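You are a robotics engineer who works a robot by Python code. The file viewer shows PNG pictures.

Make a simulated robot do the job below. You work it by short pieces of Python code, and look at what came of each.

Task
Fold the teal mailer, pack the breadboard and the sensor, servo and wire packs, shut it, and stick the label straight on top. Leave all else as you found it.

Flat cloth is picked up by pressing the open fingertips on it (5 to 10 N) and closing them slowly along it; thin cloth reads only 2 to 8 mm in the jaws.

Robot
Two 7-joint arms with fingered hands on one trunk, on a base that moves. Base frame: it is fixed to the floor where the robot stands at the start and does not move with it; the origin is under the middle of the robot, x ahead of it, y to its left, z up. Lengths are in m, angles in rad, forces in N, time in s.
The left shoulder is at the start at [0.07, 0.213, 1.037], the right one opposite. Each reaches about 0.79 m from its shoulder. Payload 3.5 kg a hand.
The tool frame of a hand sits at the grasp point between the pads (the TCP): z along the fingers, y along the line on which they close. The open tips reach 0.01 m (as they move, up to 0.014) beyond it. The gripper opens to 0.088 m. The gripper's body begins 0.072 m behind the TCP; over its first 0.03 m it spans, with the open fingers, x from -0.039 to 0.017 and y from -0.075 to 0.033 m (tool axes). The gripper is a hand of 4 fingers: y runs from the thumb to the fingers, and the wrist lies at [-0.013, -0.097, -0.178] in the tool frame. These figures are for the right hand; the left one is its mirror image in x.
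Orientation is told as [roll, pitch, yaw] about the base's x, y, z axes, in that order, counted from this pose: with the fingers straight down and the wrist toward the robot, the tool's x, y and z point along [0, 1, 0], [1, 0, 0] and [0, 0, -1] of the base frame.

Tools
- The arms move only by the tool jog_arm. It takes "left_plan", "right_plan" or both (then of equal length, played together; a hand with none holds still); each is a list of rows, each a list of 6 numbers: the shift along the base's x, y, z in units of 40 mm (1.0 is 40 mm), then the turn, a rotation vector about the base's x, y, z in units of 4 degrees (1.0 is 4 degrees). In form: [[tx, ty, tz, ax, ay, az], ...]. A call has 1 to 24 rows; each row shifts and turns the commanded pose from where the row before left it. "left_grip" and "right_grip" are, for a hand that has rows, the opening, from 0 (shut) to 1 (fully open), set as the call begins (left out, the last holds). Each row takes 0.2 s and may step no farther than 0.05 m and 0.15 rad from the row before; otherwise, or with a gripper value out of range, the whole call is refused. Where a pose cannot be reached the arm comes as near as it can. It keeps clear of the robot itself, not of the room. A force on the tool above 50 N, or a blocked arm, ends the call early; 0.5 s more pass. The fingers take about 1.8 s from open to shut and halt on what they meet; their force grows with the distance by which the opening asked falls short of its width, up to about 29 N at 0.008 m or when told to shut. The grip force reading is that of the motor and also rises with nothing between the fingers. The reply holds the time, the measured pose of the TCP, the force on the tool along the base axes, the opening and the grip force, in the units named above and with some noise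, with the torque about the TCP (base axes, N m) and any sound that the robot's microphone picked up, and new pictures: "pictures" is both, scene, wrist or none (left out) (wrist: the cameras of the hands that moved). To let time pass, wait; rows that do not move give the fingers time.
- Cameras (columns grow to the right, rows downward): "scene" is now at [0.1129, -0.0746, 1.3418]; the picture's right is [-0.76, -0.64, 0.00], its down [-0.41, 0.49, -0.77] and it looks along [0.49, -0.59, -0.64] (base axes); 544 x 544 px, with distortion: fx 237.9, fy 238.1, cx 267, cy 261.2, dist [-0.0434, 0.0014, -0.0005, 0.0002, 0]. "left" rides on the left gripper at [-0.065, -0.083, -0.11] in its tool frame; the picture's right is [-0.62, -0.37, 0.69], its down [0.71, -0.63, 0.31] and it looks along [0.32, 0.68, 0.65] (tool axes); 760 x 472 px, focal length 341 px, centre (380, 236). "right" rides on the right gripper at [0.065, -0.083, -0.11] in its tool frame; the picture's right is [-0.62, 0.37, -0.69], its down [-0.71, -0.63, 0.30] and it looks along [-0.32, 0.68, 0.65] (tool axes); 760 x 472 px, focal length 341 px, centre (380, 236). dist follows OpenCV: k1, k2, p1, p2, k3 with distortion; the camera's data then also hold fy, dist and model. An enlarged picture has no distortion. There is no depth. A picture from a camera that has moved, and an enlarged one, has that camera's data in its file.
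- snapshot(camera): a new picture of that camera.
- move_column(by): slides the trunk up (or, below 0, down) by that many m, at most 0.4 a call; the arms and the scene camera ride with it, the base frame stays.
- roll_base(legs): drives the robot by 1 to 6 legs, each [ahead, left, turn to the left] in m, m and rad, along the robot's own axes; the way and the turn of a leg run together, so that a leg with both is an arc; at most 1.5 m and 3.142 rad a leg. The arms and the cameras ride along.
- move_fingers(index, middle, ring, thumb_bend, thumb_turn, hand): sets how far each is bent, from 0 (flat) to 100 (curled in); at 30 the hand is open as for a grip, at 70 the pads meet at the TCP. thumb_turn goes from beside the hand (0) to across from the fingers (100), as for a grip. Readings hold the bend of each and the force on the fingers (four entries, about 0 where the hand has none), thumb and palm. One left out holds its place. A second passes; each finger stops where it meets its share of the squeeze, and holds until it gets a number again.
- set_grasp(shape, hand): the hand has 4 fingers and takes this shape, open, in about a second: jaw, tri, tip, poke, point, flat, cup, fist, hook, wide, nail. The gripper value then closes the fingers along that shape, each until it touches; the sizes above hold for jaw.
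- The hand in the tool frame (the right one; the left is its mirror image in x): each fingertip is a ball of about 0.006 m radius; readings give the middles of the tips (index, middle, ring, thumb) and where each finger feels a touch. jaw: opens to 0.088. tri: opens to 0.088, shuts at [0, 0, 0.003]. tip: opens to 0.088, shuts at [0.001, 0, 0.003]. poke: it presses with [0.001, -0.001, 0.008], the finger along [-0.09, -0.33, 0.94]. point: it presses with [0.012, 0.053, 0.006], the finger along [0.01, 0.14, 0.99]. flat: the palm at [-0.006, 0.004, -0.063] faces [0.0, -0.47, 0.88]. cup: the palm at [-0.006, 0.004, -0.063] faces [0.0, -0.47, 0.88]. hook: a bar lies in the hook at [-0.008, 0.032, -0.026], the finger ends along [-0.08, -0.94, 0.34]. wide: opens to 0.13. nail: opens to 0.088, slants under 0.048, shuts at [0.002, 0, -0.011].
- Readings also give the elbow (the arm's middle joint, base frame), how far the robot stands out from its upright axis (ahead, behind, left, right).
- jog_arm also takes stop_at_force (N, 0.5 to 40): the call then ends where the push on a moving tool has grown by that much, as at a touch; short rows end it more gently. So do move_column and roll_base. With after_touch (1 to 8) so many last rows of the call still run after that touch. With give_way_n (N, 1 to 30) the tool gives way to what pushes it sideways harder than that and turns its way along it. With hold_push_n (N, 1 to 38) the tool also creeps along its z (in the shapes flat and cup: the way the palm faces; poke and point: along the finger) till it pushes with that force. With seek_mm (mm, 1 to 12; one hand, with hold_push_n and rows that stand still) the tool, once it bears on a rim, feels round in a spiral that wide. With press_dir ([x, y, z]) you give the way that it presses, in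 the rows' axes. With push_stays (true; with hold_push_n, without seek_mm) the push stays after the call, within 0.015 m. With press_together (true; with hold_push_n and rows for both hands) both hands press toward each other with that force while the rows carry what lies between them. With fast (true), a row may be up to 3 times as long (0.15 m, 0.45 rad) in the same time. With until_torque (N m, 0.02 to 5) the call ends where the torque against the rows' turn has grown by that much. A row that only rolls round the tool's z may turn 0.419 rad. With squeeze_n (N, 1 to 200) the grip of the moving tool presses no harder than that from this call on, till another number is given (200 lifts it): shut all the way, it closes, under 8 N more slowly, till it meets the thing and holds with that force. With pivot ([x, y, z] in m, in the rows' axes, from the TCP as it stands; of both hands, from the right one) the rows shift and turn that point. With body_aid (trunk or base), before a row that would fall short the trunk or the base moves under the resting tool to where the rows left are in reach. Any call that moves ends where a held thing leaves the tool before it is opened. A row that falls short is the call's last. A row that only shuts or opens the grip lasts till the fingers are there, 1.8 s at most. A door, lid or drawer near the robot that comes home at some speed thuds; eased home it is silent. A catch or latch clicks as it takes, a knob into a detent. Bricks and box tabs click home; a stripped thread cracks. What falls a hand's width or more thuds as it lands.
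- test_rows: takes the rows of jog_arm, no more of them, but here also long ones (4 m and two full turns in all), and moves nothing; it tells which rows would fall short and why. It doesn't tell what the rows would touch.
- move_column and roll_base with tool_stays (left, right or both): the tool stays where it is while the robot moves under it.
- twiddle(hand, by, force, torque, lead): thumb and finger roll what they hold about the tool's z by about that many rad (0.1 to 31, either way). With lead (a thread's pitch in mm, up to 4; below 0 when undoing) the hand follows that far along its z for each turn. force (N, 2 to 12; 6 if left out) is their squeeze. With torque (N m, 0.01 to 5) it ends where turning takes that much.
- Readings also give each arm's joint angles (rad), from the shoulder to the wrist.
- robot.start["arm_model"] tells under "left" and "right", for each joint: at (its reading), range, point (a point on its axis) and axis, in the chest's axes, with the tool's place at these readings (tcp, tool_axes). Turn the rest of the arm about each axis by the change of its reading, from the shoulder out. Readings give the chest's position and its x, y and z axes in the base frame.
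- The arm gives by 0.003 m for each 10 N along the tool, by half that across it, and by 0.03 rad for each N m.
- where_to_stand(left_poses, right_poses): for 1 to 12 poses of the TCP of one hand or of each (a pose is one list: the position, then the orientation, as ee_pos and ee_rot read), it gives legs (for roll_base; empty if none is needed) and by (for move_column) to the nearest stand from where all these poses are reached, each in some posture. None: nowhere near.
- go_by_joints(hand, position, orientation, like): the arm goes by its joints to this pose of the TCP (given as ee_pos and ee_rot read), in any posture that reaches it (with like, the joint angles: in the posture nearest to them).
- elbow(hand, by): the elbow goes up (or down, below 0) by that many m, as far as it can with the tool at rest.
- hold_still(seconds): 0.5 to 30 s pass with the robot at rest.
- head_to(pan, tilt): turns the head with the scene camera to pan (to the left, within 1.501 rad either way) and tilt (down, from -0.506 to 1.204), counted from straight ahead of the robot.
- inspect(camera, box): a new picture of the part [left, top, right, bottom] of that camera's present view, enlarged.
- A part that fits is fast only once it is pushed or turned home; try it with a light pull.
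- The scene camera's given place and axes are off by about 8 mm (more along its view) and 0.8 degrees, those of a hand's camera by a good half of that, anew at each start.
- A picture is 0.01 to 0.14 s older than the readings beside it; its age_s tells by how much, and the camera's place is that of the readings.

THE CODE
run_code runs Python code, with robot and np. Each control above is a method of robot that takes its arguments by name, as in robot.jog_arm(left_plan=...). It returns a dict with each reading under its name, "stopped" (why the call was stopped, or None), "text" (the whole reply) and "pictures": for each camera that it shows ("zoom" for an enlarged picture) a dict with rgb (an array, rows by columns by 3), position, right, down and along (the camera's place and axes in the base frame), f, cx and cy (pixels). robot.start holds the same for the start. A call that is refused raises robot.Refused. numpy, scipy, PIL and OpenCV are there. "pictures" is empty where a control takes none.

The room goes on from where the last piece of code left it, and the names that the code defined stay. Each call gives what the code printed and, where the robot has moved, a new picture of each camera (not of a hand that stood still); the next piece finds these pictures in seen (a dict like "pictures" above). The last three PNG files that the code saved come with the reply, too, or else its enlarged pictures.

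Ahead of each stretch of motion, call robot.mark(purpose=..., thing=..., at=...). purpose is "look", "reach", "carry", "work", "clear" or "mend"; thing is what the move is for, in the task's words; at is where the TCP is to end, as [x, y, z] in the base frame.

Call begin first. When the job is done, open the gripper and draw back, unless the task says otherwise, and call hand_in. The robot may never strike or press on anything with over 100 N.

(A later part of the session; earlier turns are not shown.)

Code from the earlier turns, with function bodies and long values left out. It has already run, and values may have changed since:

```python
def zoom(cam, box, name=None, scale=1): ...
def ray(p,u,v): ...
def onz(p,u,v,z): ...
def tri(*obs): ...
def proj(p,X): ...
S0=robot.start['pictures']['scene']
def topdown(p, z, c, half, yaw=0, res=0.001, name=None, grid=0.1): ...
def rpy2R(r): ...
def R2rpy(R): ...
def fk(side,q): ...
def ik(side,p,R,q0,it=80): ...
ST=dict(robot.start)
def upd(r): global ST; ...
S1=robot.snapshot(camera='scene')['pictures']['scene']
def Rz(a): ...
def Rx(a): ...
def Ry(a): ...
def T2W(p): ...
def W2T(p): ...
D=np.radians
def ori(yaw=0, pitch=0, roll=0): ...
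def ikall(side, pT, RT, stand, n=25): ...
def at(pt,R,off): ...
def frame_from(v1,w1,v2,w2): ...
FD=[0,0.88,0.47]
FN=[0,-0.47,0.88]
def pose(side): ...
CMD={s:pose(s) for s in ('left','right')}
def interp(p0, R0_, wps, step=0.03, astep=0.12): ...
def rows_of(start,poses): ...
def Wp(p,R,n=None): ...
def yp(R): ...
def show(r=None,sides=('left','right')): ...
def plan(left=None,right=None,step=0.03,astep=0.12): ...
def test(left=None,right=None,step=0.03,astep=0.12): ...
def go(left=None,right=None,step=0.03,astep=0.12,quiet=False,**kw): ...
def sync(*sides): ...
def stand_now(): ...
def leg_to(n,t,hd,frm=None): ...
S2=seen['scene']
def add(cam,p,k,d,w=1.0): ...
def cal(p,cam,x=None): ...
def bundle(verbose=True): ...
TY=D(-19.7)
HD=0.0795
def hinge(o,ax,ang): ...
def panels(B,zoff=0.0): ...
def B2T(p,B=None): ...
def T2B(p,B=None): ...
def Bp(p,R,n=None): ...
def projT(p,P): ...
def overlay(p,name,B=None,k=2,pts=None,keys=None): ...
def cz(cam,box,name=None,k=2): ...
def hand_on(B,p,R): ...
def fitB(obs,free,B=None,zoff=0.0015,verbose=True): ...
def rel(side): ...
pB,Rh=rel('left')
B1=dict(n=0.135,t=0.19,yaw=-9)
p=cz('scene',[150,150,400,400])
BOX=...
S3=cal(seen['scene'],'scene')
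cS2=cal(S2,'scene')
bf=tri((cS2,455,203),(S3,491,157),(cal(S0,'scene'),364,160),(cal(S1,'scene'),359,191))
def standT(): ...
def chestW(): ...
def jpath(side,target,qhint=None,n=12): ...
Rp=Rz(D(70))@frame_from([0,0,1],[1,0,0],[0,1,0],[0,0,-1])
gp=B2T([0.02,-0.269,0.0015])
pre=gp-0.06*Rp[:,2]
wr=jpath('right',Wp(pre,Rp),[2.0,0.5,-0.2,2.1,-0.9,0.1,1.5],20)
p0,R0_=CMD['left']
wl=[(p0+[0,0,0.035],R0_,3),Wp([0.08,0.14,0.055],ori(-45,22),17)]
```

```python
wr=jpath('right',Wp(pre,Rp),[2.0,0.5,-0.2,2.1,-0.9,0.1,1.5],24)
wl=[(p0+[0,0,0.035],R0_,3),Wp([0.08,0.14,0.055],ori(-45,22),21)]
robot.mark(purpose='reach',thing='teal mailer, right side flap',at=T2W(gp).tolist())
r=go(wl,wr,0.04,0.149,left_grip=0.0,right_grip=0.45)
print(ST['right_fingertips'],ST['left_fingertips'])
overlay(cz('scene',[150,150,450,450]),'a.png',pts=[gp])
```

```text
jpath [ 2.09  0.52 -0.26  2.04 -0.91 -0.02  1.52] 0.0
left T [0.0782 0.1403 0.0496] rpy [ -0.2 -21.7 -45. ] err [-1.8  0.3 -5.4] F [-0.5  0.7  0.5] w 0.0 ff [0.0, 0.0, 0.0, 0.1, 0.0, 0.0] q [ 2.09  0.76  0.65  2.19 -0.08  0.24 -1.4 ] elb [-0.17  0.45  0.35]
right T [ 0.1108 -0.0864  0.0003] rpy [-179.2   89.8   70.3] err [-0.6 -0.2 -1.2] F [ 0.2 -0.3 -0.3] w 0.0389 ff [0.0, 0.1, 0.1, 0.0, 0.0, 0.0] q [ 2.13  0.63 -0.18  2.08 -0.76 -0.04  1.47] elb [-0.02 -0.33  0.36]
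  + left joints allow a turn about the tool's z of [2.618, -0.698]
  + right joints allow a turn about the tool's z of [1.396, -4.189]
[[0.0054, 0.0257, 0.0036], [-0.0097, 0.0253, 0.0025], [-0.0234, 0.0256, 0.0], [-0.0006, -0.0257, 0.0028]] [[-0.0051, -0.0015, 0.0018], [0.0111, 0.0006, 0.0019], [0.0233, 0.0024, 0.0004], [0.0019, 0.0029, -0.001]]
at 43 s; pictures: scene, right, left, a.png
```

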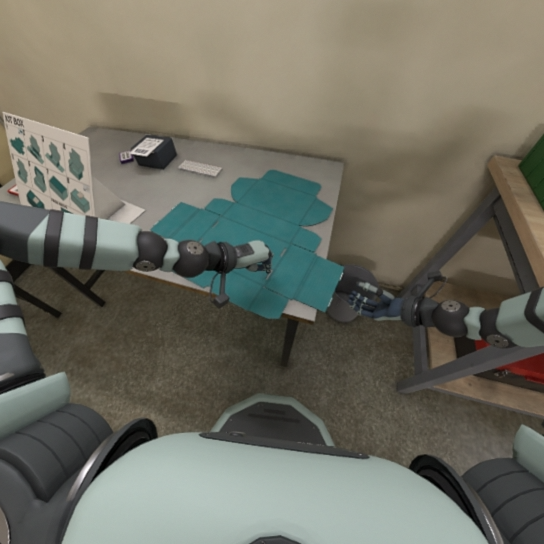

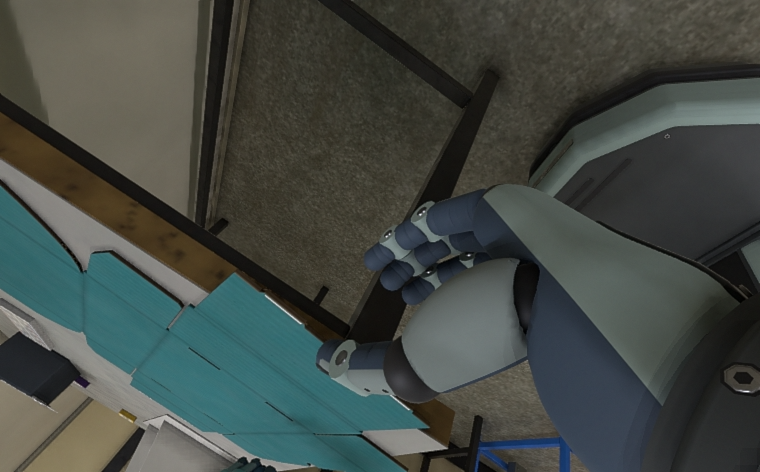

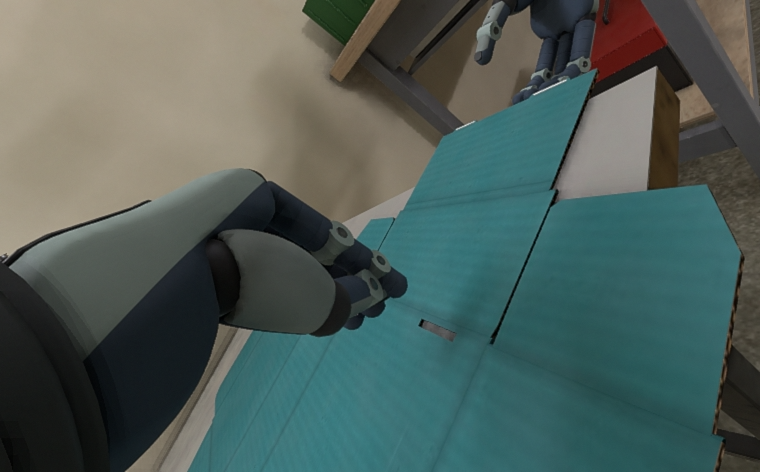

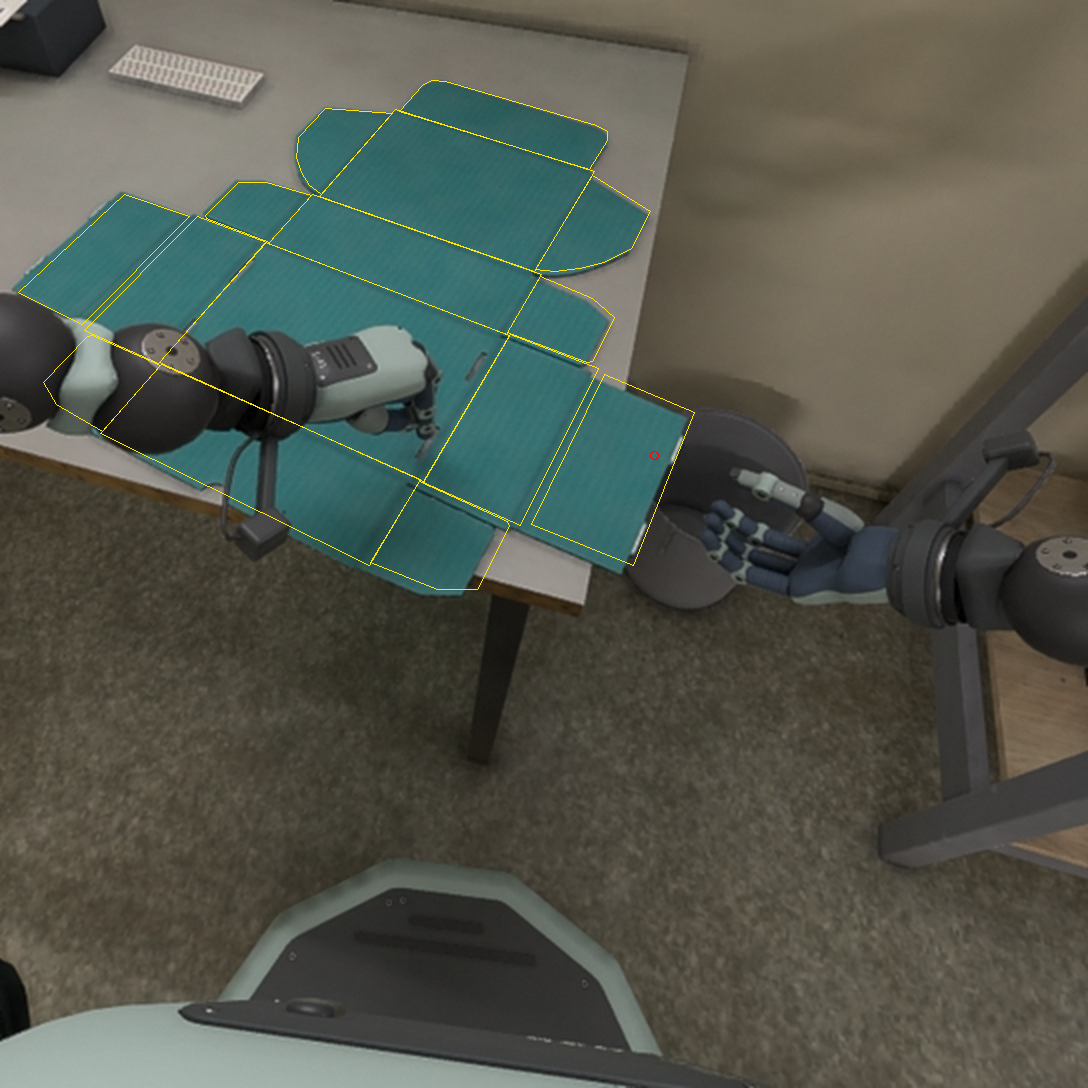

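```python
R3=cal(seen['right'],'right')
zY=cz('right',[60,360,200,460],'b.png',1.3)
p=cz('scene',[150,150,450,450])
BOX=fitB([(p,2,'iR',3,(622,573)),(p,2,'iR',2,(686,420)),(p,2,'flR',5,(650,213)),(p,2,'flL',5,(325,107)),(p,2,'efR',3,(462,596)),(p,2,'iL',2,(122,194))],['n','t','yaw'])
overlay(R3,'a.png',k=1.6)
print(W2T(onz(R3,128,415,0.79)),B2T([0.02,-0.269,0]),B2T([0.04,-0.269,0]))
```

```text
fit {'n': 0.1577, 't': 0.2431, 'yaw': -11.7634} res [-0.3  0.3  0.5 -0.5 -0.8  1.5  0.1  0.7  0.5 -0.6 -0.2 -0.8]
[0.3285 0.9434 0.0105] [ 0.1225 -0.0243  0.    ] [ 0.1421 -0.0284  0.    ]
at 44 s; pictures: b.png, a.png
```

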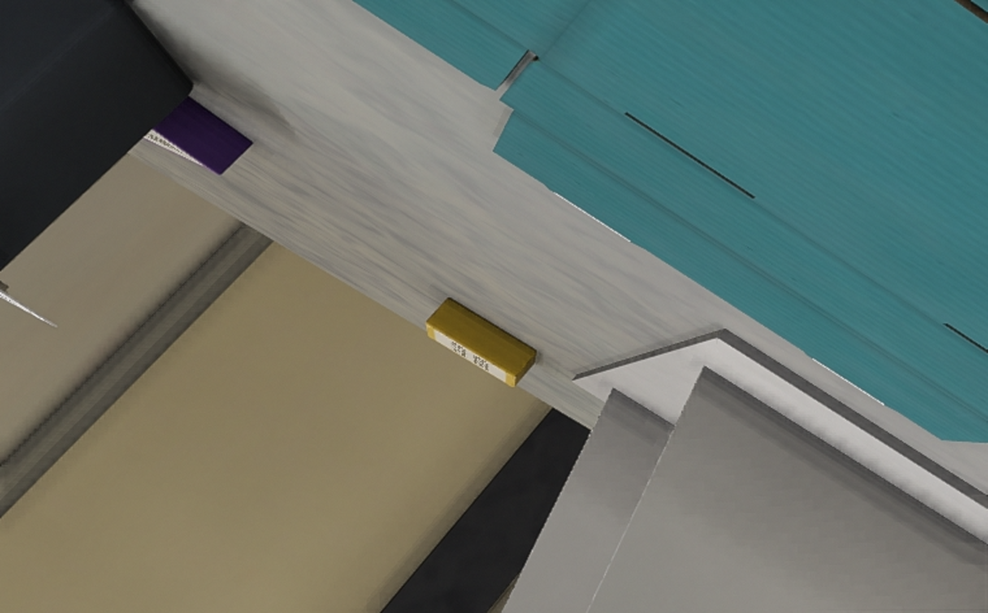

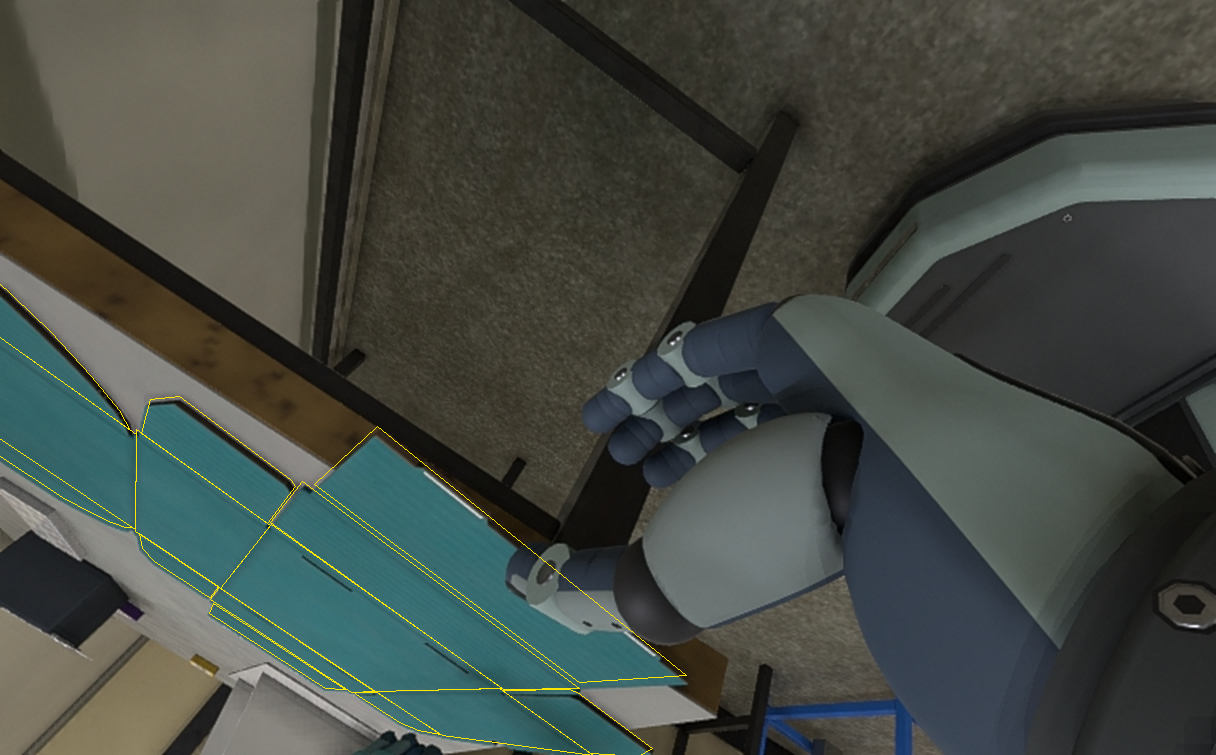

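```python
RpB=Rz(D(87))@frame_from([0,0,1],[1,0,0],[0,1,0],[0,0,-1]);gB=np.array([0.03,-0.271,0.002])
go(right=[hand_on(BOX,gB,RpB)],step=0.02,right_grip=0.3)
r=go(right=[CMD['right']+(1,)],right_grip=0.0,squeeze_n=15)
print(ST['right_fingertips'])
B1=dict(n=0.065,t=0.098,yaw=-2)
if ST['right_finger forces'][4]>3:
    robot.mark(purpose='carry',thing='teal mailer',at=T2W(B2T(gB,B1)).tolist())
    r=go(right=[hand_on(B1,gB,RpB)+(12,)])
    p=cz('scene',[150,150,450,450]);overlay(p,'a.png',B1)
```

```text
right T [ 0.1301 -0.0294  0.0027] rpy [  -7.    89.7 -112. ] err [-1.8 -1.1  0.7] F [-0.1 -0.3 -0.7] w 0.0252 ff [0.0, 0.0, 0.0, 0.0, 0.0, 0.1] q [ 2.07  0.5  -0.02  1.97 -0.7  -0.05  1.59] elb [ 0.   -0.29  0.36]
  + right joints allow a turn about the tool's z of [2.793, -4.363]
right T [ 0.1302 -0.0294  0.0028] rpy [   1.5   89.8 -103.5] err [-1.7 -1.1  0.8] F [ 0.3 -0.2  0.2] w 0.0 ff [5.6, 1.0, 2.2, 0.0, 8.4, 0.1] q [ 2.07  0.5  -0.02  1.97 -0.7  -0.05  1.58] elb [ 0.   -0.29  0.36]
  + left_mean force [0.31, -0.14, 0.03]
  + right_mean force [-0.07, -0.06, -0.12]
  + right_touch [[0.0043, -0.0035, 0.0034], [-0.0091, -0.0031, 0.0032], [-0.024, -0.0028, 0.0009], [0.0006, -0.0058, 0.0026]]
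  + right joints allow a turn about the tool's z of [2.793, -4.363]
[[0.0057, 0.0013, 0.0032], [-0.0092, 0.0026, 0.0025], [-0.0243, 0.0026, 0.0024], [0.0002, -0.0092, 0.0024]]
right T [ 0.0841 -0.1738  0.0011] rpy [ 73.6  89.8 -21.4] err [-1.5  0.1 -0.9] F [-0.3 -0.4  0. ] w 0.0 ff [8.7, 3.9, 3.4, 0.1, 15.1, 0.0] q [ 2.18  0.74 -0.4   1.87 -0.86 -0.53  1.33] elb [-0.04 -0.36  0.36]
  + right_touch [[0.0013, -0.0019, 0.0031], [-0.0074, -0.002, 0.0032], [-0.0237, -0.0025, 0.0013], [0.0002, -0.0049, 0.0024]]
  + right joints allow a turn about the tool's z of [3.316, -2.618]
at 50 s; pictures: scene, right, a.png
```

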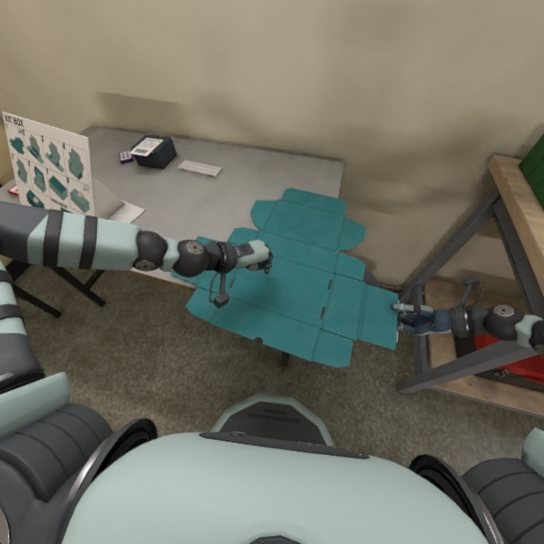

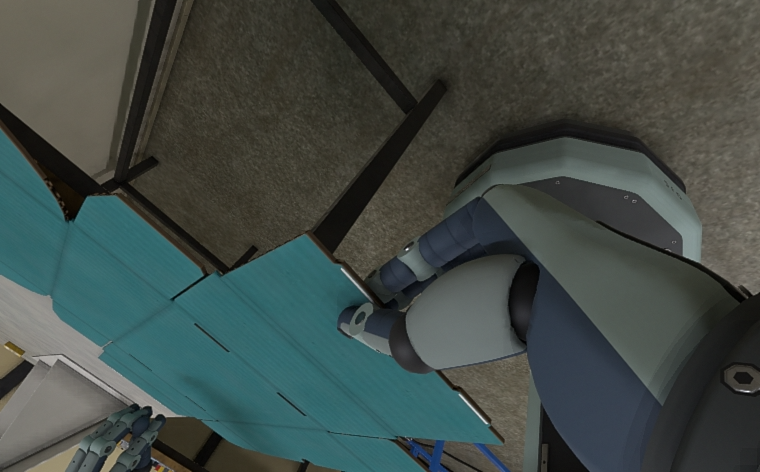

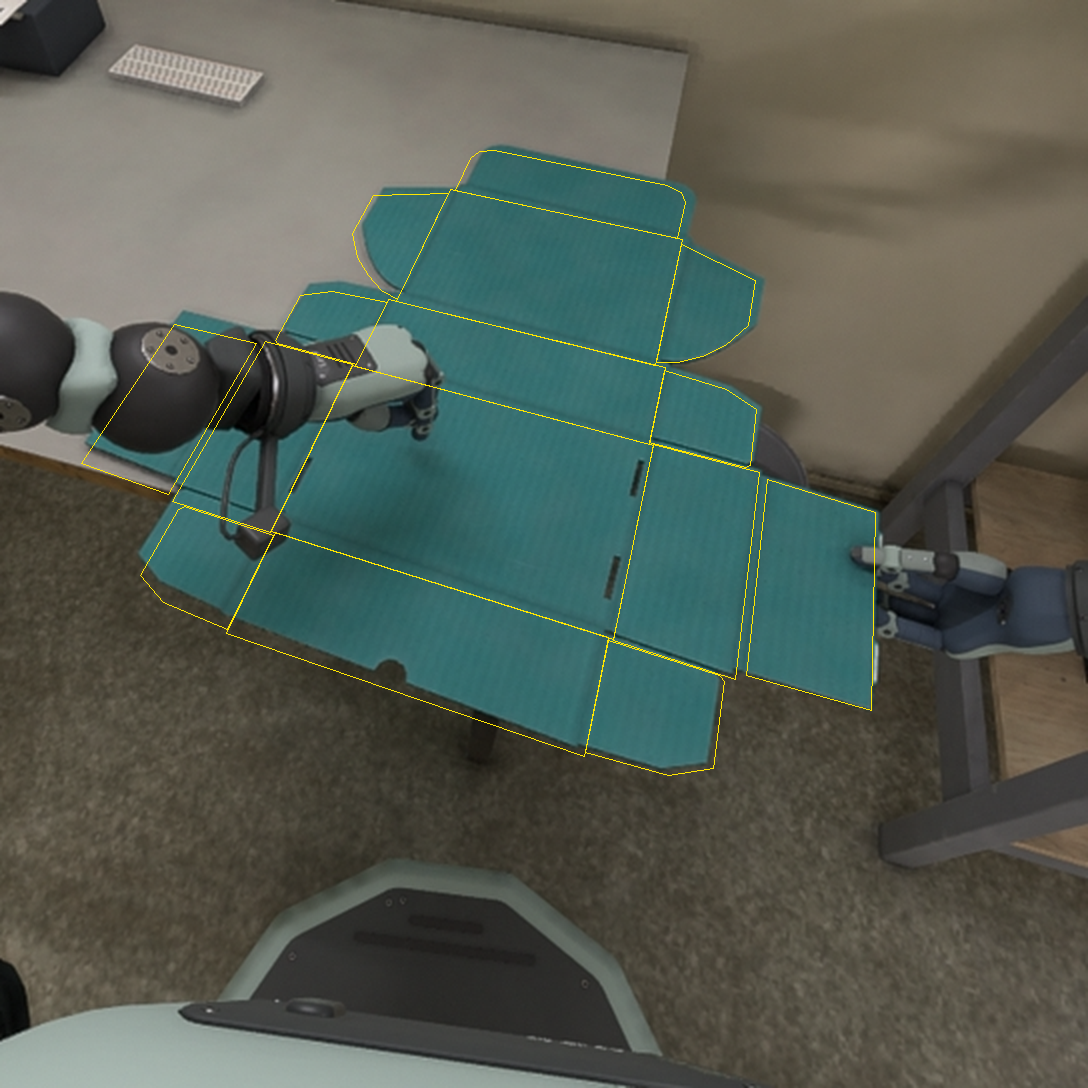

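```python
BOX=fitB([(p,2,'iR',3,(871,709)),(p,2,'iR',2,(877,512)),(p,2,'flR',5,(764,279)),(p,2,'flL',5,(383,188)),(p,2,'efR',3,(711,763)),(p,2,'iL',2,(183,311)),(p,2,'efL',3,(140,552))],['n','t','yaw'],B1)
print(B2T([0.1445,-0.1205,0]),B2T([-0.08,0.19,0]),B2T([0.1445,-0.105,0]))
FT=np.array([-0.009,0.0895,-0.0163])
def backpose(th,l=-0.105,gap=0.0,rho=0.063,up=0.0,n=None,roll=None):
    t=D(th);rad=np.array([np.cos(t),0,np.sin(t)]);nin=np.array([-np.sin(t),0,np.cos(t)])
    t2=D(th if roll is None else roll);nh=np.array([-np.sin(t2),0,np.cos(t2)])
    R=frame_from(FD,np.array([0,1,0])+up*nh,FN,nh)
    tip=np.array([HD,l,0.0015])+rho*rad-(0.0075+gap)*nin
    return Bp(at(tip,R,FT),R,n)
pre=backpose(0,-0.235,0.025,up=0.12)
p0,R0_=CMD['right']
w=[Bp([0.035,-0.315,0.0],RpB),pre,backpose(0,-0.108,0.01,up=0.12),backpose(0,-0.108,0,up=0.12),backpose(20,-0.105,up=0.12)]+[backpose(th,-0.09,up=0.1) for th in (40,60,80,100,120)]
t=test(right=w)
t=test(left=[Bp([0.01,0.01,0.008],ori(-40,22))])
for x in w: print(W2T(x[0]),W2T(x[0]+x[1]@[-0.013,-0.097,-0.178]),W2T(x[0]+x[1]@[0.065,-0.083,-0.11]))
```

```text
fit {'n': 0.0721, 't': 0.0979, 'yaw': -3.5338} res [-1.2 -0.1  0.6 -0.1 -0.1 -0.1  0.7  0.1 -1.7 -0.6  0.5  0.2  2.   2.2]
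[ 0.2089 -0.0312  0.    ] [0.0039 0.2925 0.    ] [ 0.2098 -0.0158  0.    ]
TEST {'right': 37} right hand would fall short: row 8, 9 (row 8: joint 6 at its end (1 is at the shoulder); short by 0.01 m and 0.105 rad; another posture of the arm reaches the last pose; with body_aid the robot looks for a place from which the rows are in reach)
right fingertips at the last pose, as now bent (base frame): [[0.213, -1.045, 0.823], [0.218, -1.047, 0.813], [0.225, -1.052, 0.801], [0.208, -1.053, 0.82]]
TEST {'left': 2} every row is in reach
left fingertips at the last pose, as now bent (base frame): [[0.28, -0.887, 0.779], [0.296, -0.885, 0.779], [0.308, -0.879, 0.783], [0.291, -0.893, 0.789]]
[ 0.0876 -0.2186  0.    ] [ 0.0544 -0.394   0.097 ] [ 0.1396 -0.3353  0.083 ]
[ 0.204  -0.2233  0.0166] [ 0.1815 -0.3772 -0.1141] [ 0.2617 -0.3443 -0.0558]
[ 0.2118 -0.0966  0.0316] [ 0.1893 -0.2504 -0.0991] [ 0.2695 -0.2176 -0.0408]
[ 0.2118 -0.0966  0.0416] [ 0.1893 -0.2504 -0.0891] [ 0.2695 -0.2176 -0.0308]
[ 0.194  -0.0924  0.0639] [ 0.2169 -0.2491 -0.0634] [ 0.2724 -0.2148  0.018 ]
[ 0.1695 -0.0749  0.0797] [ 0.2317 -0.2366 -0.0264] [ 0.2568 -0.1992  0.0678]
[ 0.1411 -0.0732  0.0847] [ 0.2352 -0.2368  0.0096] [ 0.2268 -0.1974  0.1059]
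[ 0.1127 -0.0714  0.0796] [ 0.2261 -0.2362  0.0447] [ 0.1855 -0.1948  0.1315]
[ 0.0877 -0.0699  0.0652] [ 0.2057 -0.235   0.0745] [ 0.138  -0.1919  0.1414]
[ 0.0692 -0.0687  0.043 ] [ 0.1763 -0.2332  0.0956] [ 0.09   -0.1889  0.1344]
at 52 s; pictures: scene, right
```

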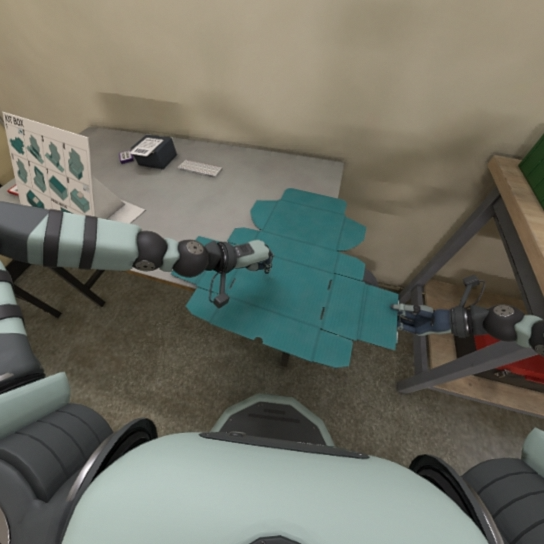

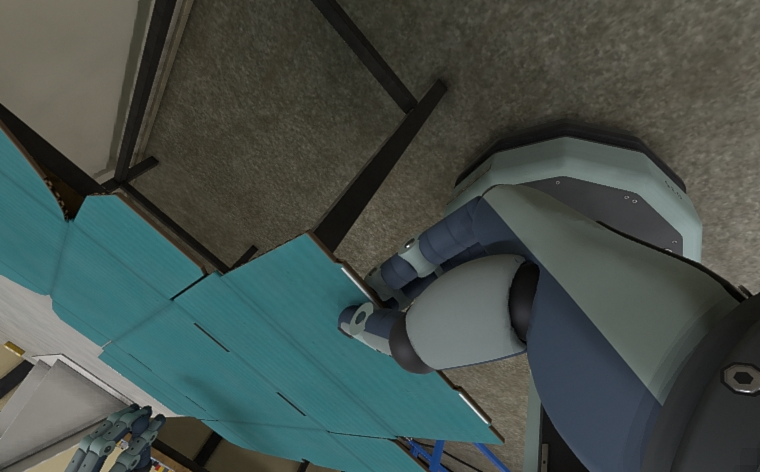

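```python
robot.mark(purpose='reach',thing='teal mailer, back wall',at=backpose(0,-0.108,0,up=0.12)[0].tolist())
hold=np.array([0.012,0.005,0.0]);Rhold=ori(-40,22)
go(left=[Bp(hold+[0,0,0.052],Rhold,3)],right=[CMD['right']+(3,)],right_grip=0.35,squeeze_n=200,quiet=True)
go(right=[Bp([0.135,-0.273,0.002],RpB)],step=0.025)
r=upd(robot.move_column(by=-0.035));sync()
r=upd(robot.set_grasp(shape='flat',hand='right'));print(ST['right_fingertips'],ST['right_bend'])
r=go(left=[Bp(hold+[0,0,0.0115],Rhold,2),Bp(hold+[0,0,0.0105],Rhold,4)],hold_push_n=9,press_dir=[0,0,-1],push_stays=True)
show()
```

```text
right T [ 0.1886 -0.1827  0.0007] rpy [-127.3   89.6  136.2] err [-1.4  0.2 -1.3] F [-0.   0.1 -0.3] w 0.0316 ff [0.0, 0.0, 0.0, 0.0, 0.0, 0.0] q [ 1.96  0.8  -0.04  1.38 -0.83 -0.73  1.63] elb [-0.03 -0.36  0.31]
  + right joints allow a turn about the tool's z of [1.222, -2.094]
[[0.0091, 0.0764, -0.0164], [-0.0084, 0.087, -0.0139], [-0.0275, 0.0748, -0.0138], [0.0391, 0.0442, -0.038]] [6.0, 1.0, 8.0, 71.0, 22.0]
left T [0.0827 0.1017 0.0122] rpy [ -0.2 -22.3 -43.4] err [-1.6 -0.5  1.7] F [-2.1  0.7 10.1] w 0.0 ff [13.2, 0.0, 0.0, 0.0, 0.0, 0.0] q [ 2.02  0.64  0.73  2.18 -0.07  0.38 -1.33] elb [-0.13  0.43  0.31]
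  + left_still pressing with 9
  + left_touch [[-0.006, -0.0021, -0.0008], None, None, None]
  + left joints allow a turn about the tool's z of [2.618, -0.524]
left T [0.0827 0.1017 0.0122] rpy [ -0.2 -22.3 -43.4] err [0. 0. 0.] F [-2.1  0.7 10.1] w 0.0 ff [13.2, 0.0, 0.0, 0.0, 0.0, 0.0] q [ 2.02  0.64  0.73  2.18 -0.07  0.38 -1.33] elb [-0.13  0.43  0.31]
right T [ 0.1877 -0.1838 -0.033 ] rpy [-138.1   89.8  125.2] err [-0.4 -0.  -0.3] F [0.5 0.3 0.4] w 0.0 ff [0.1, 0.0, 0.1, 0.1, 0.0, 0.0] q [ 1.95  0.79 -0.06  1.37 -0.86 -0.72  1.65] elb [-0.02 -0.36  0.28]
at 58 s; pictures: scene, right, left
```

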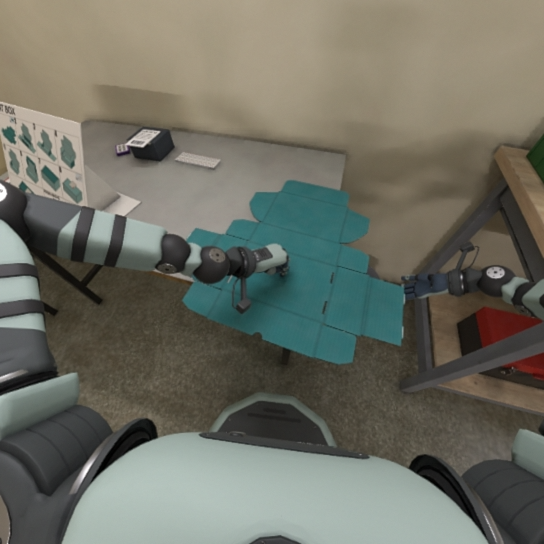

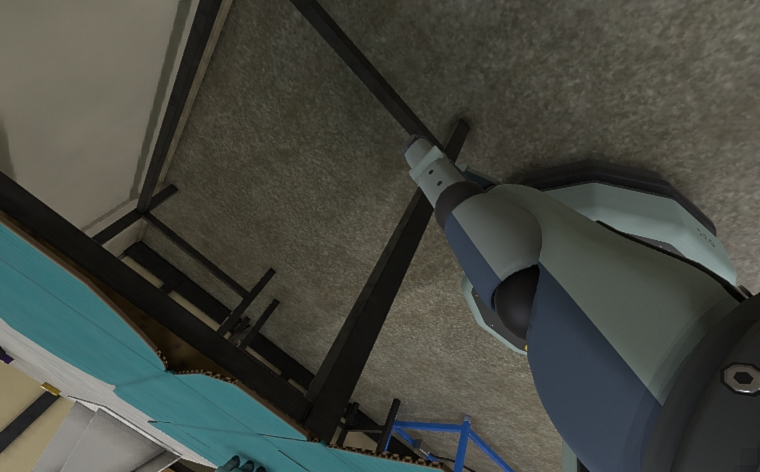

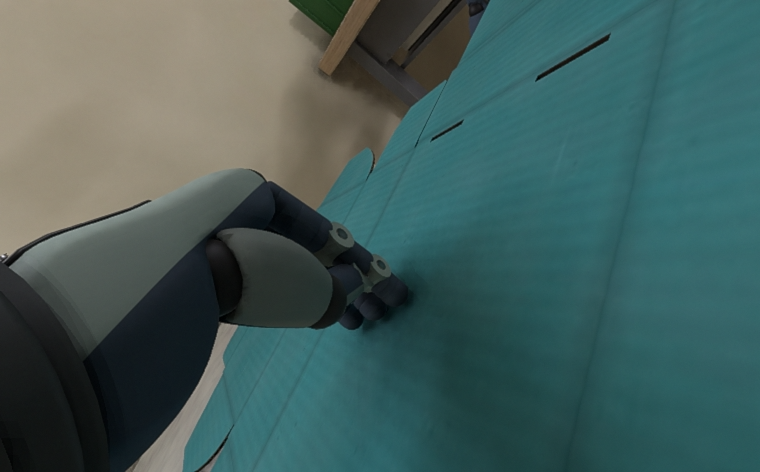

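```python
FT=np.array([-0.0084,0.087,-0.0139])
w1=[backpose(0,-0.165,0.03,up=0.15),backpose(0,-0.105,0.012,up=0.15)]
w2=[backpose(0,-0.105,0.003,up=0.15,n=1)]+[backpose(th,-0.105,0.003,up=0.15,n=1) for th in (5,10,15,20)]+[backpose(th,l,0.003,up=0.13,n=1) for th,l in ((26,-0.101),(32,-0.096),(39,-0.092),(46,-0.09))]
t=test(right=w1+w2)
if 'every row' in t['text']:
    go(right=w1)
    robot.mark(purpose='work',thing='teal mailer, back wall',at=backpose(110,-0.09)[0].tolist())
    go(right=w2+[w2[-1][:2]+(3,)])
    BOX['b']=46
    overlay(cz('scene',[150,100,480,430]),'a.png')
```

```text
TEST {'right': 23} every row is in reach
right fingertips at the last pose, as now bent (base frame): [[0.372, -1.04, 0.828], [0.362, -1.026, 0.815], [0.347, -1.028, 0.801], [0.375, -1.083, 0.842]]
right T [ 0.2098 -0.0921  0.0243] rpy [180.   19.7  86.3] err [-1.6  1.2  0.1] F [-0.7  0.3 -0.3] w 0.0 ff [0.0, 0.0, 0.0, 0.0, 0.0, 0.0] q [ 0.62  0.47  2.27  0.72 -0.6  -1.58  1.55] elb [-0.07 -0.27  0.01]
  + left_still pressing with 9
  + left_touch [[-0.0059, -0.0024, -0.0012], None, None, None]
  + right joints allow a turn about the tool's z of [0.349, -1.571]
right T [ 0.1672 -0.074   0.0739] rpy [132.2  14.8  70.8] err [ 0.4  0.8 -2.1] F [ 2.4 -2.  -2.7] w 0.0804 ff [0.5, 0.7, 0.1, 0.0, 2.5, 0.1] q [ 0.86  0.51  2.06  0.69 -0.65 -1.8   0.99] elb [-0.03 -0.27  0.06]
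  + left_mean force [-0.57, 1.15, 8.52]
  + left_still pressing with 9
  + left_touch [[-0.0059, -0.003, -0.0005], None, None, None]
  + right_mean force [0.9, -2.39, -3.39]
  + right_touch [[0.011, 0.0798, -0.0197], [-0.0084, 0.0878, -0.0127], None, [0.0396, 0.0497, -0.0335]]
  + right joints allow a turn about the tool's z of [0.524, -0.873]
at 64 s; pictures: scene, right, a.png
```

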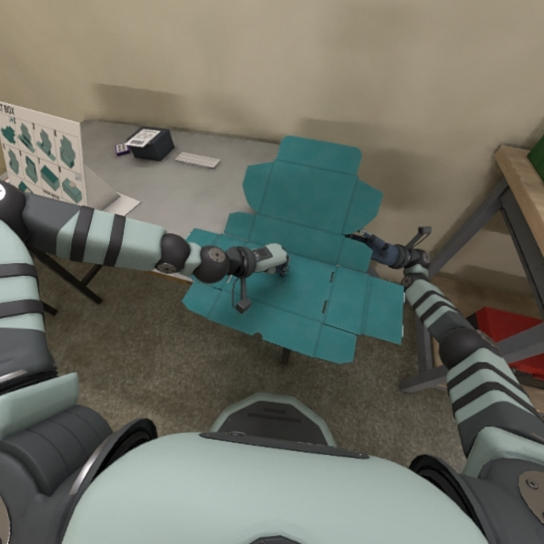

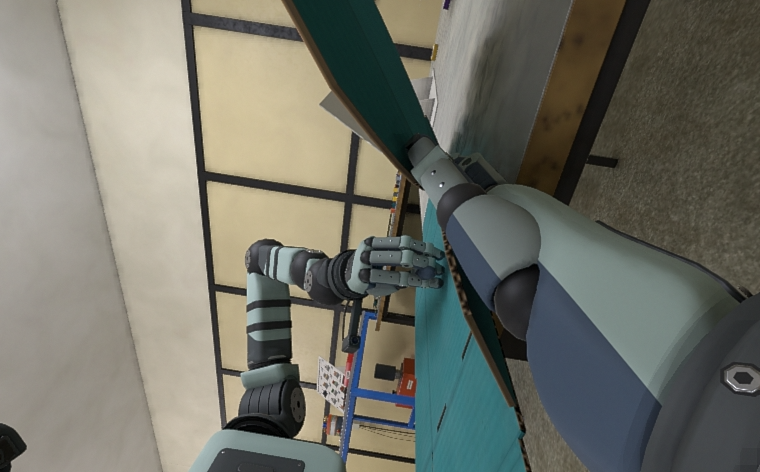

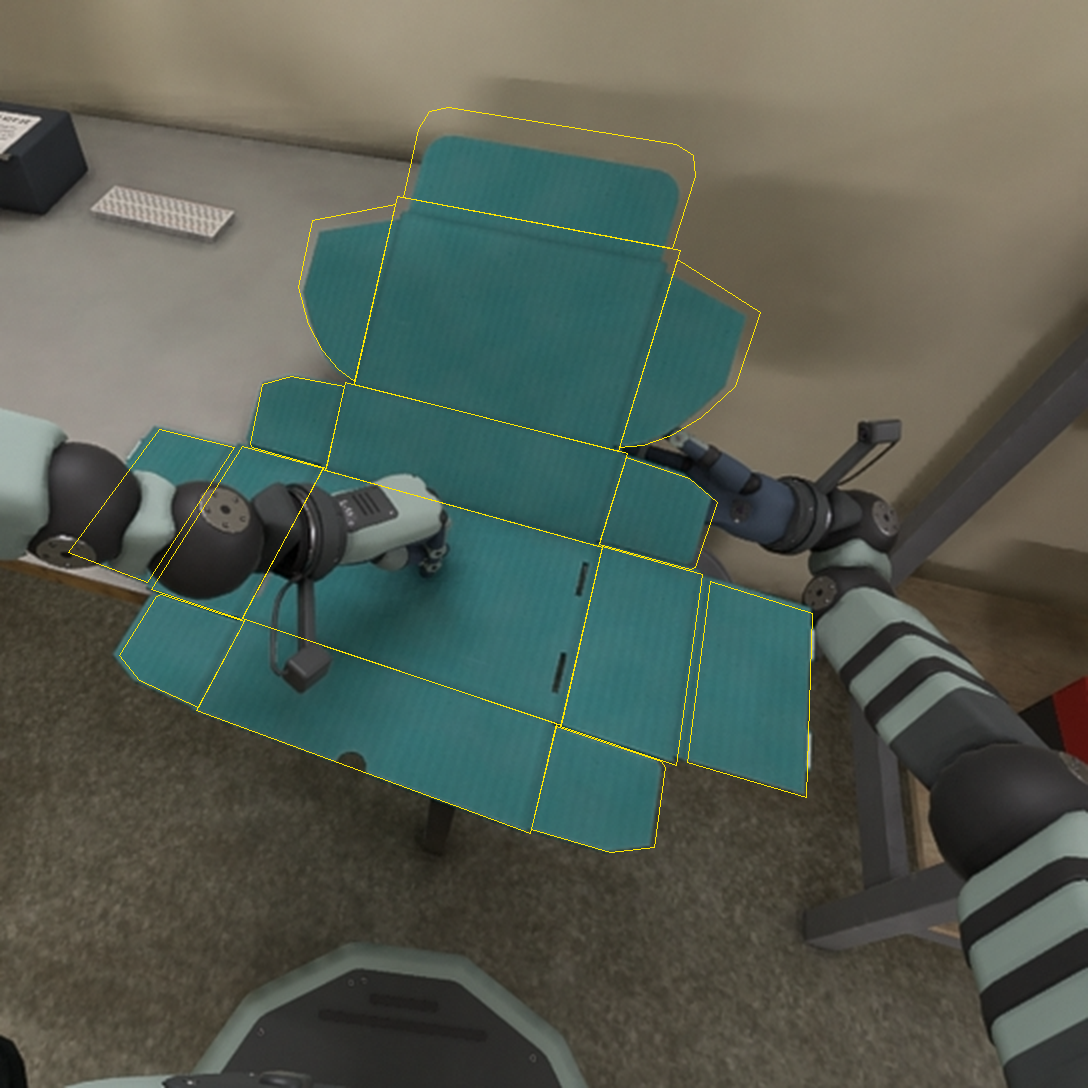

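```python
zoom('right',[360,100,520,240],'a.png',1.3)
zoom('scene',[320,205,420,290],'b.png',1.5)
print(ST['right_fingertips'],ST['right_moment'])
def tips(side):
    p,R=pose(side);return np.array([T2B(W2T(p+R@np.array(t))) for t in ST[side+'_fingertips']])
print(tips('right'))
```

```text
[[0.0102, 0.0817, -0.0237], [-0.0087, 0.0901, -0.0162], [-0.0277, 0.0813, -0.0194], [0.0342, 0.0472, -0.0397]] [-0.08, 0.19, -0.16]
[[ 0.1498 -0.0983  0.045 ]
 [ 0.1338 -0.0878  0.0342]
 [ 0.1204 -0.0971  0.0207]
 [ 0.1682 -0.1363  0.0605]]
at 64 s; pictures: a.png, b.png
```

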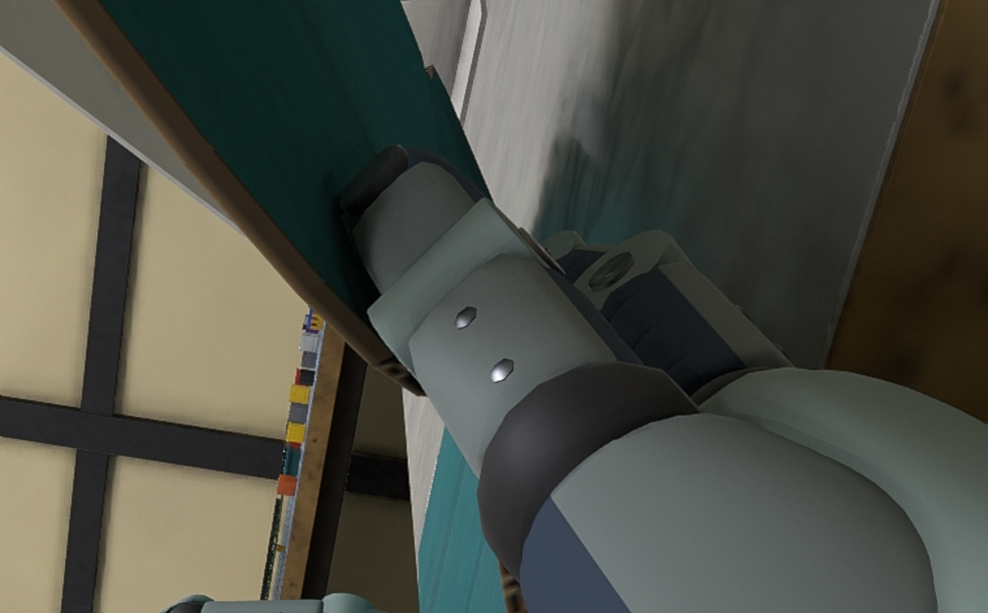

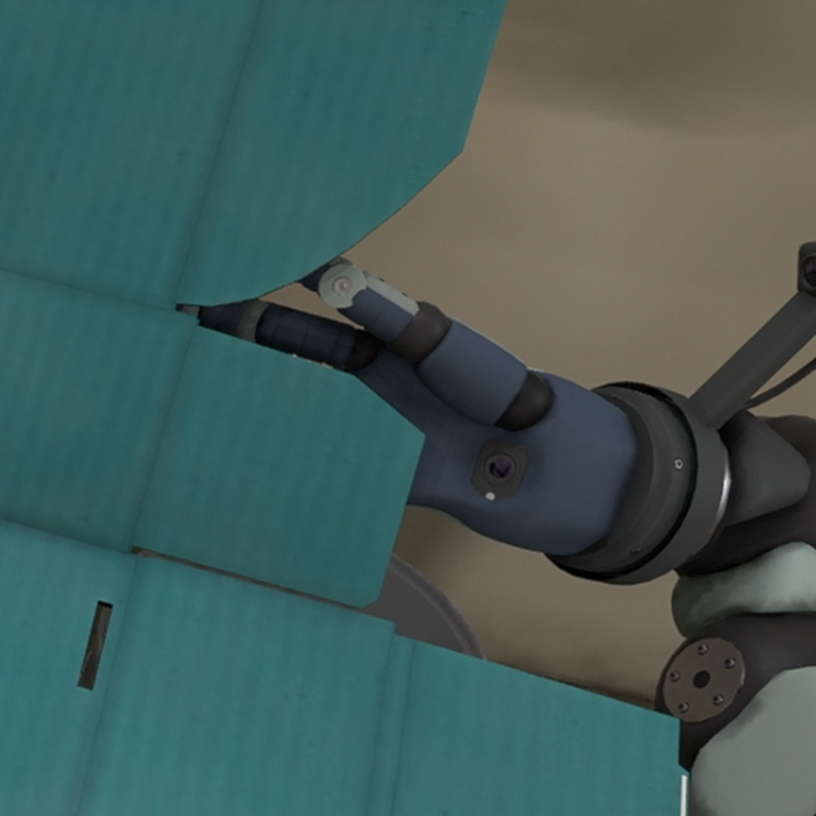

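```python
w=[backpose(th,-0.097,0.0,up=0.22,n=1) for th in (50,57,64,71,78,85,92,99,106,112)]
t=test(right=w)
if 'every row' in t['text']:
    go(right=w+[w[-1][:2]+(4,)])
    print(tips('right'))
    BOX['b']=112
    overlay(cz('scene',[150,100,480,430]),'a.png')
    overlay(cal(robot.snapshot(camera='right')['pictures']['right'],'right'),'b.png',k=1.5)
```

```text
TEST {'right': 10} every row is in reach
right fingertips at the last pose, as now bent (base frame): [[0.292, -1.013, 0.861], [0.299, -1.005, 0.842], [0.303, -1.016, 0.825], [0.275, -1.046, 0.886]]
right T [ 0.0881 -0.0802  0.0566] rpy [69.2 -6.5 71.6] err [ 1.6  0.1 -0.1] F [3.1 0.6 1.2] w 0.0804 ff [2.8, 0.0, 0.0, 0.0, 0.1, 0.0] q [ 1.45  0.7   0.92  1.   -1.46 -1.47  0.47] elb [ 0.01 -0.32  0.18]
  + left_mean force [-2.5, 1.03, 9.47]
  + left_still pressing with 9
  + left_touch [[-0.0053, -0.0028, -0.0013], None, None, None]
  + right_mean force [2.22, -0.79, 1.95]
  + right_touch [[0.011, 0.0793, -0.0168], None, None, None]
  + right joints allow a turn about the tool's z of [0.0, -0.698]
[[ 0.0622 -0.1044  0.0818]
 [ 0.0675 -0.0957  0.0634]
 [ 0.0754 -0.1038  0.047 ]
 [ 0.0619 -0.1429  0.1077]]
at 68 s; pictures: scene, right, a.png, b.png
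```

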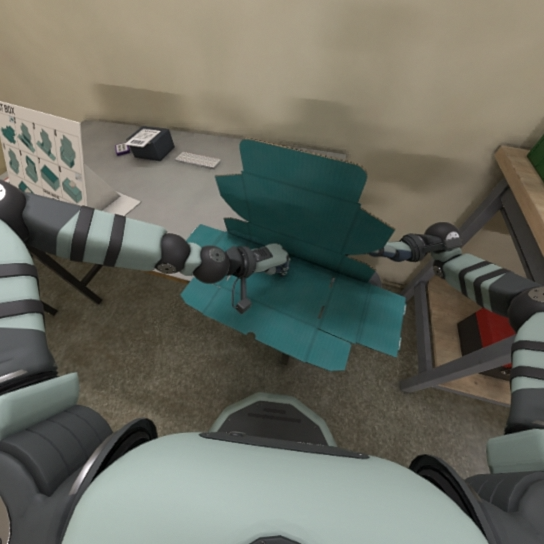

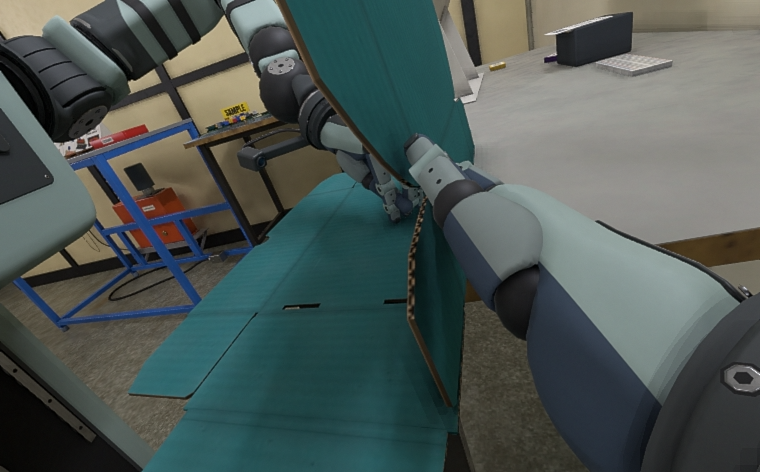

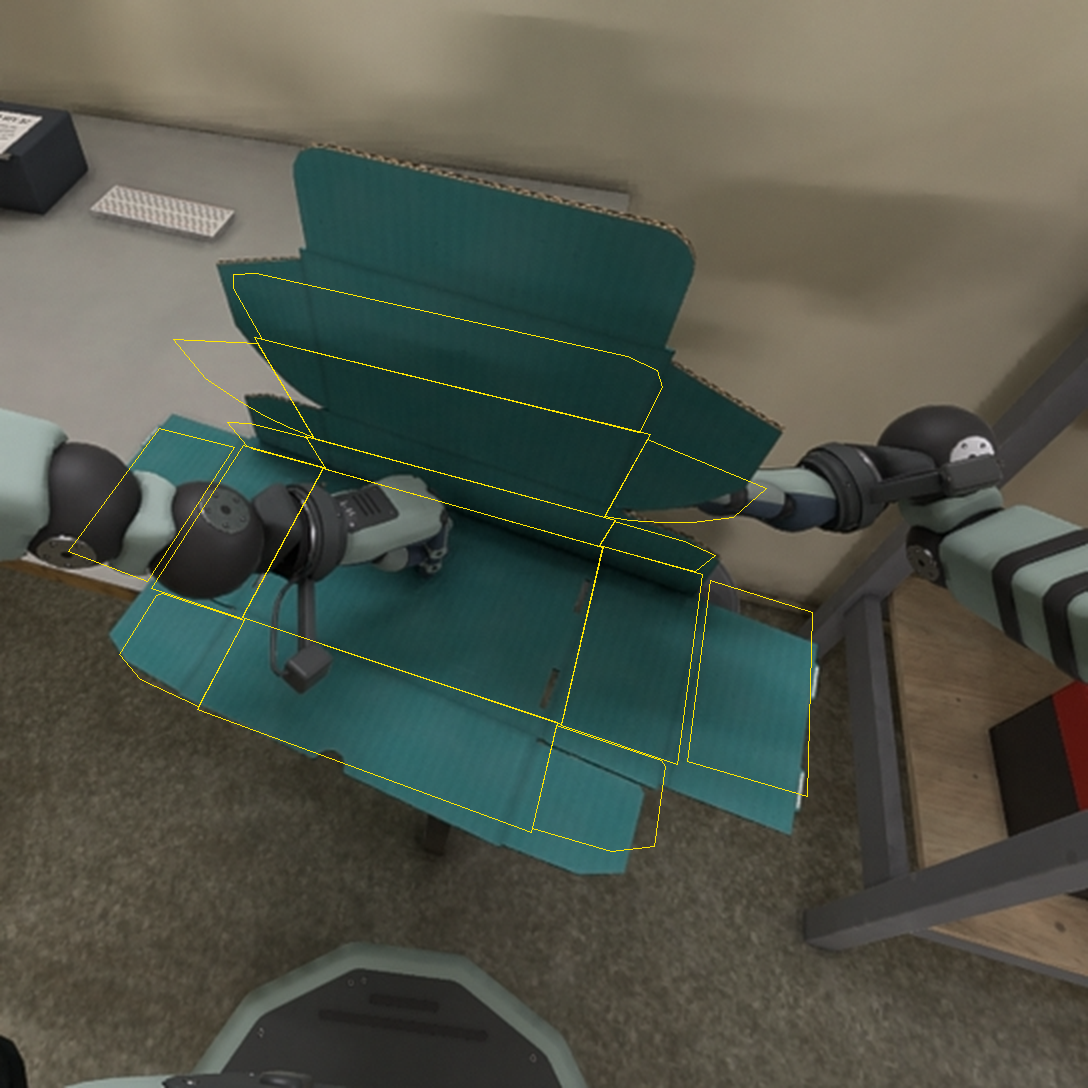

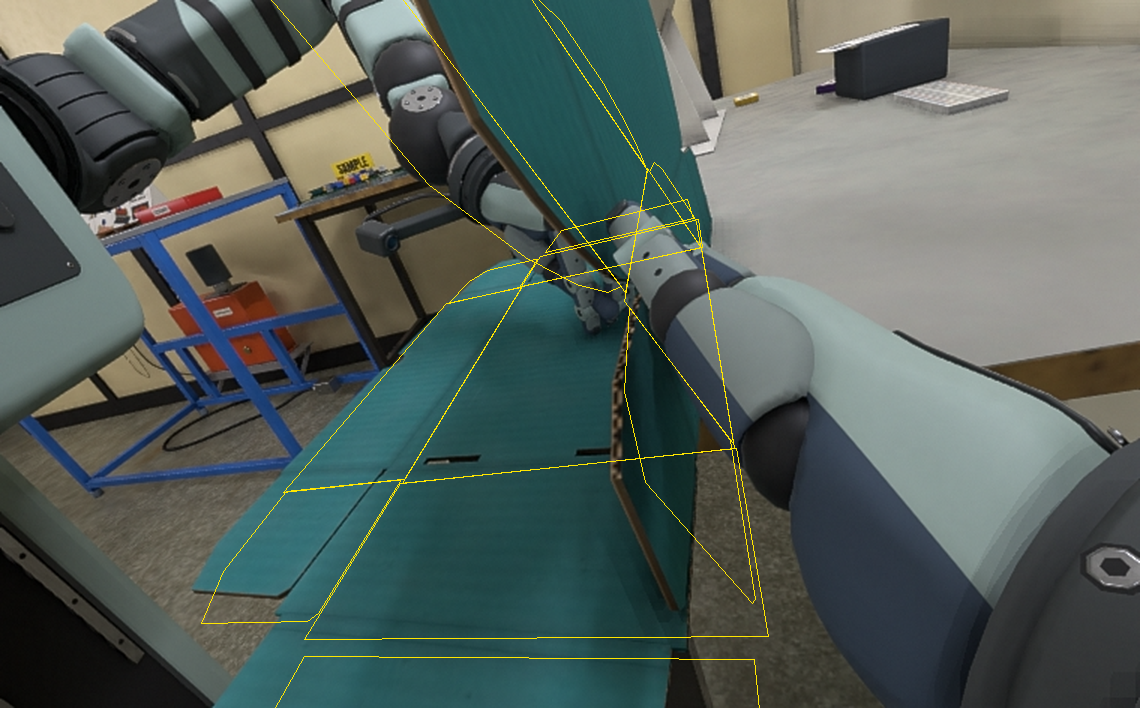

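```python
p=cz('scene',[150,100,480,430])
BOX=fitB([(p,2,'iR',3,(791,832)),(p,2,'iR',2,(818,646)),(p,2,'efR',3,(625,872)),(p,2,'efL',3,(110,636)),(p,2,'iL',2,(173,414)),(p,2,'flR',5,(782,432)),(p,2,'flL',5,(218,264)),(p,2,'ebL',3,(246,396)),(p,2,'lid',2,(300,250)),(p,2,'lid',3,(673,350))],['n','t','yaw','b','lid'])
print(tips('right'))
r=go(left=[CMD['left']+(3,)],hold_push_n=17,press_dir=[0,0,-1],push_stays=True)
p0,R0_=CMD['right'];ax=Rz(TY+D(BOX['yaw']))
r=go(right=[(p0+ax@[0.035,0,0],R0_,3),(p0+ax@[0.035,0,0],R0_,3)])
print(tips('right'))
p=cz('scene',[150,100,480,430]);overlay(p,'a.png')
```

```text
fit {'n': 0.0666, 't': 0.1011, 'yaw': -8.3048, 'b': 93.5067, 'lid': 3.4115} res [-0.6  0.9 -1.3 -0.4  0.  -0.5  0.5 -0.7 -0.3  0.6  0.3 -1.7  0.5  0.5 -0.2  0.7  0.4  0.2  0.4  1.6]
[[ 0.0766 -0.1012  0.0818]
 [ 0.0811 -0.0921  0.0634]
 [ 0.0896 -0.0995  0.047 ]
 [ 0.0794 -0.1396  0.1077]]
left T [0.0836 0.1018 0.0122] rpy [ -0.6 -22.3 -43.4] err [0.9 0.1 0. ] F [-4.3  1.6 18.8] w 0.0 ff [22.1, 0.0, 0.0, 0.0, 0.0, 0.0] q [ 2.02  0.64  0.73  2.17 -0.07  0.37 -1.32] elb [-0.14  0.43  0.31]
  + left_mean force [-2.37, 1.83, 13.91]
  + left_still pressing with 17
  + left_touch [[-0.0067, -0.004, 0.0002], None, None, None]
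  + right_mean force [2.18, -0.87, 1.1]
  + right_touch [[0.0099, 0.0803, -0.0172], None, None, None]
  + left joints allow a turn about the tool's z of [2.618, -0.524]
right T [ 0.1204 -0.084   0.0553] rpy [69.  -6.  71.8] err [-0.8  1.4 -1.4] F [1.6 0.5 0.3] w 0.0807 ff [0.0, 0.0, 0.0, 0.0, 1.2, 0.0] q [ 1.33  0.68  1.24  0.87 -1.08 -1.7   0.25] elb [ 0.   -0.31  0.16]
  + left_mean force [-2.89, 2.06, 17.79]
  + left_still pressing with 17
  + left_touch [[-0.0062, -0.0051, 0.0012], None, None, None]
  + right_mean force [1.23, -0.5, -0.06]
  + right_touch [None, None, None, [0.0387, 0.0497, -0.0331]]
  + right joints allow a turn about the tool's z of [2.618, -0.524]
[[ 0.1083 -0.101   0.0796]
 [ 0.1133 -0.0911  0.0613]
 [ 0.1218 -0.0986  0.0449]
 [ 0.1123 -0.1375  0.1045]]
at 70 s; pictures: scene, right, a.png
```

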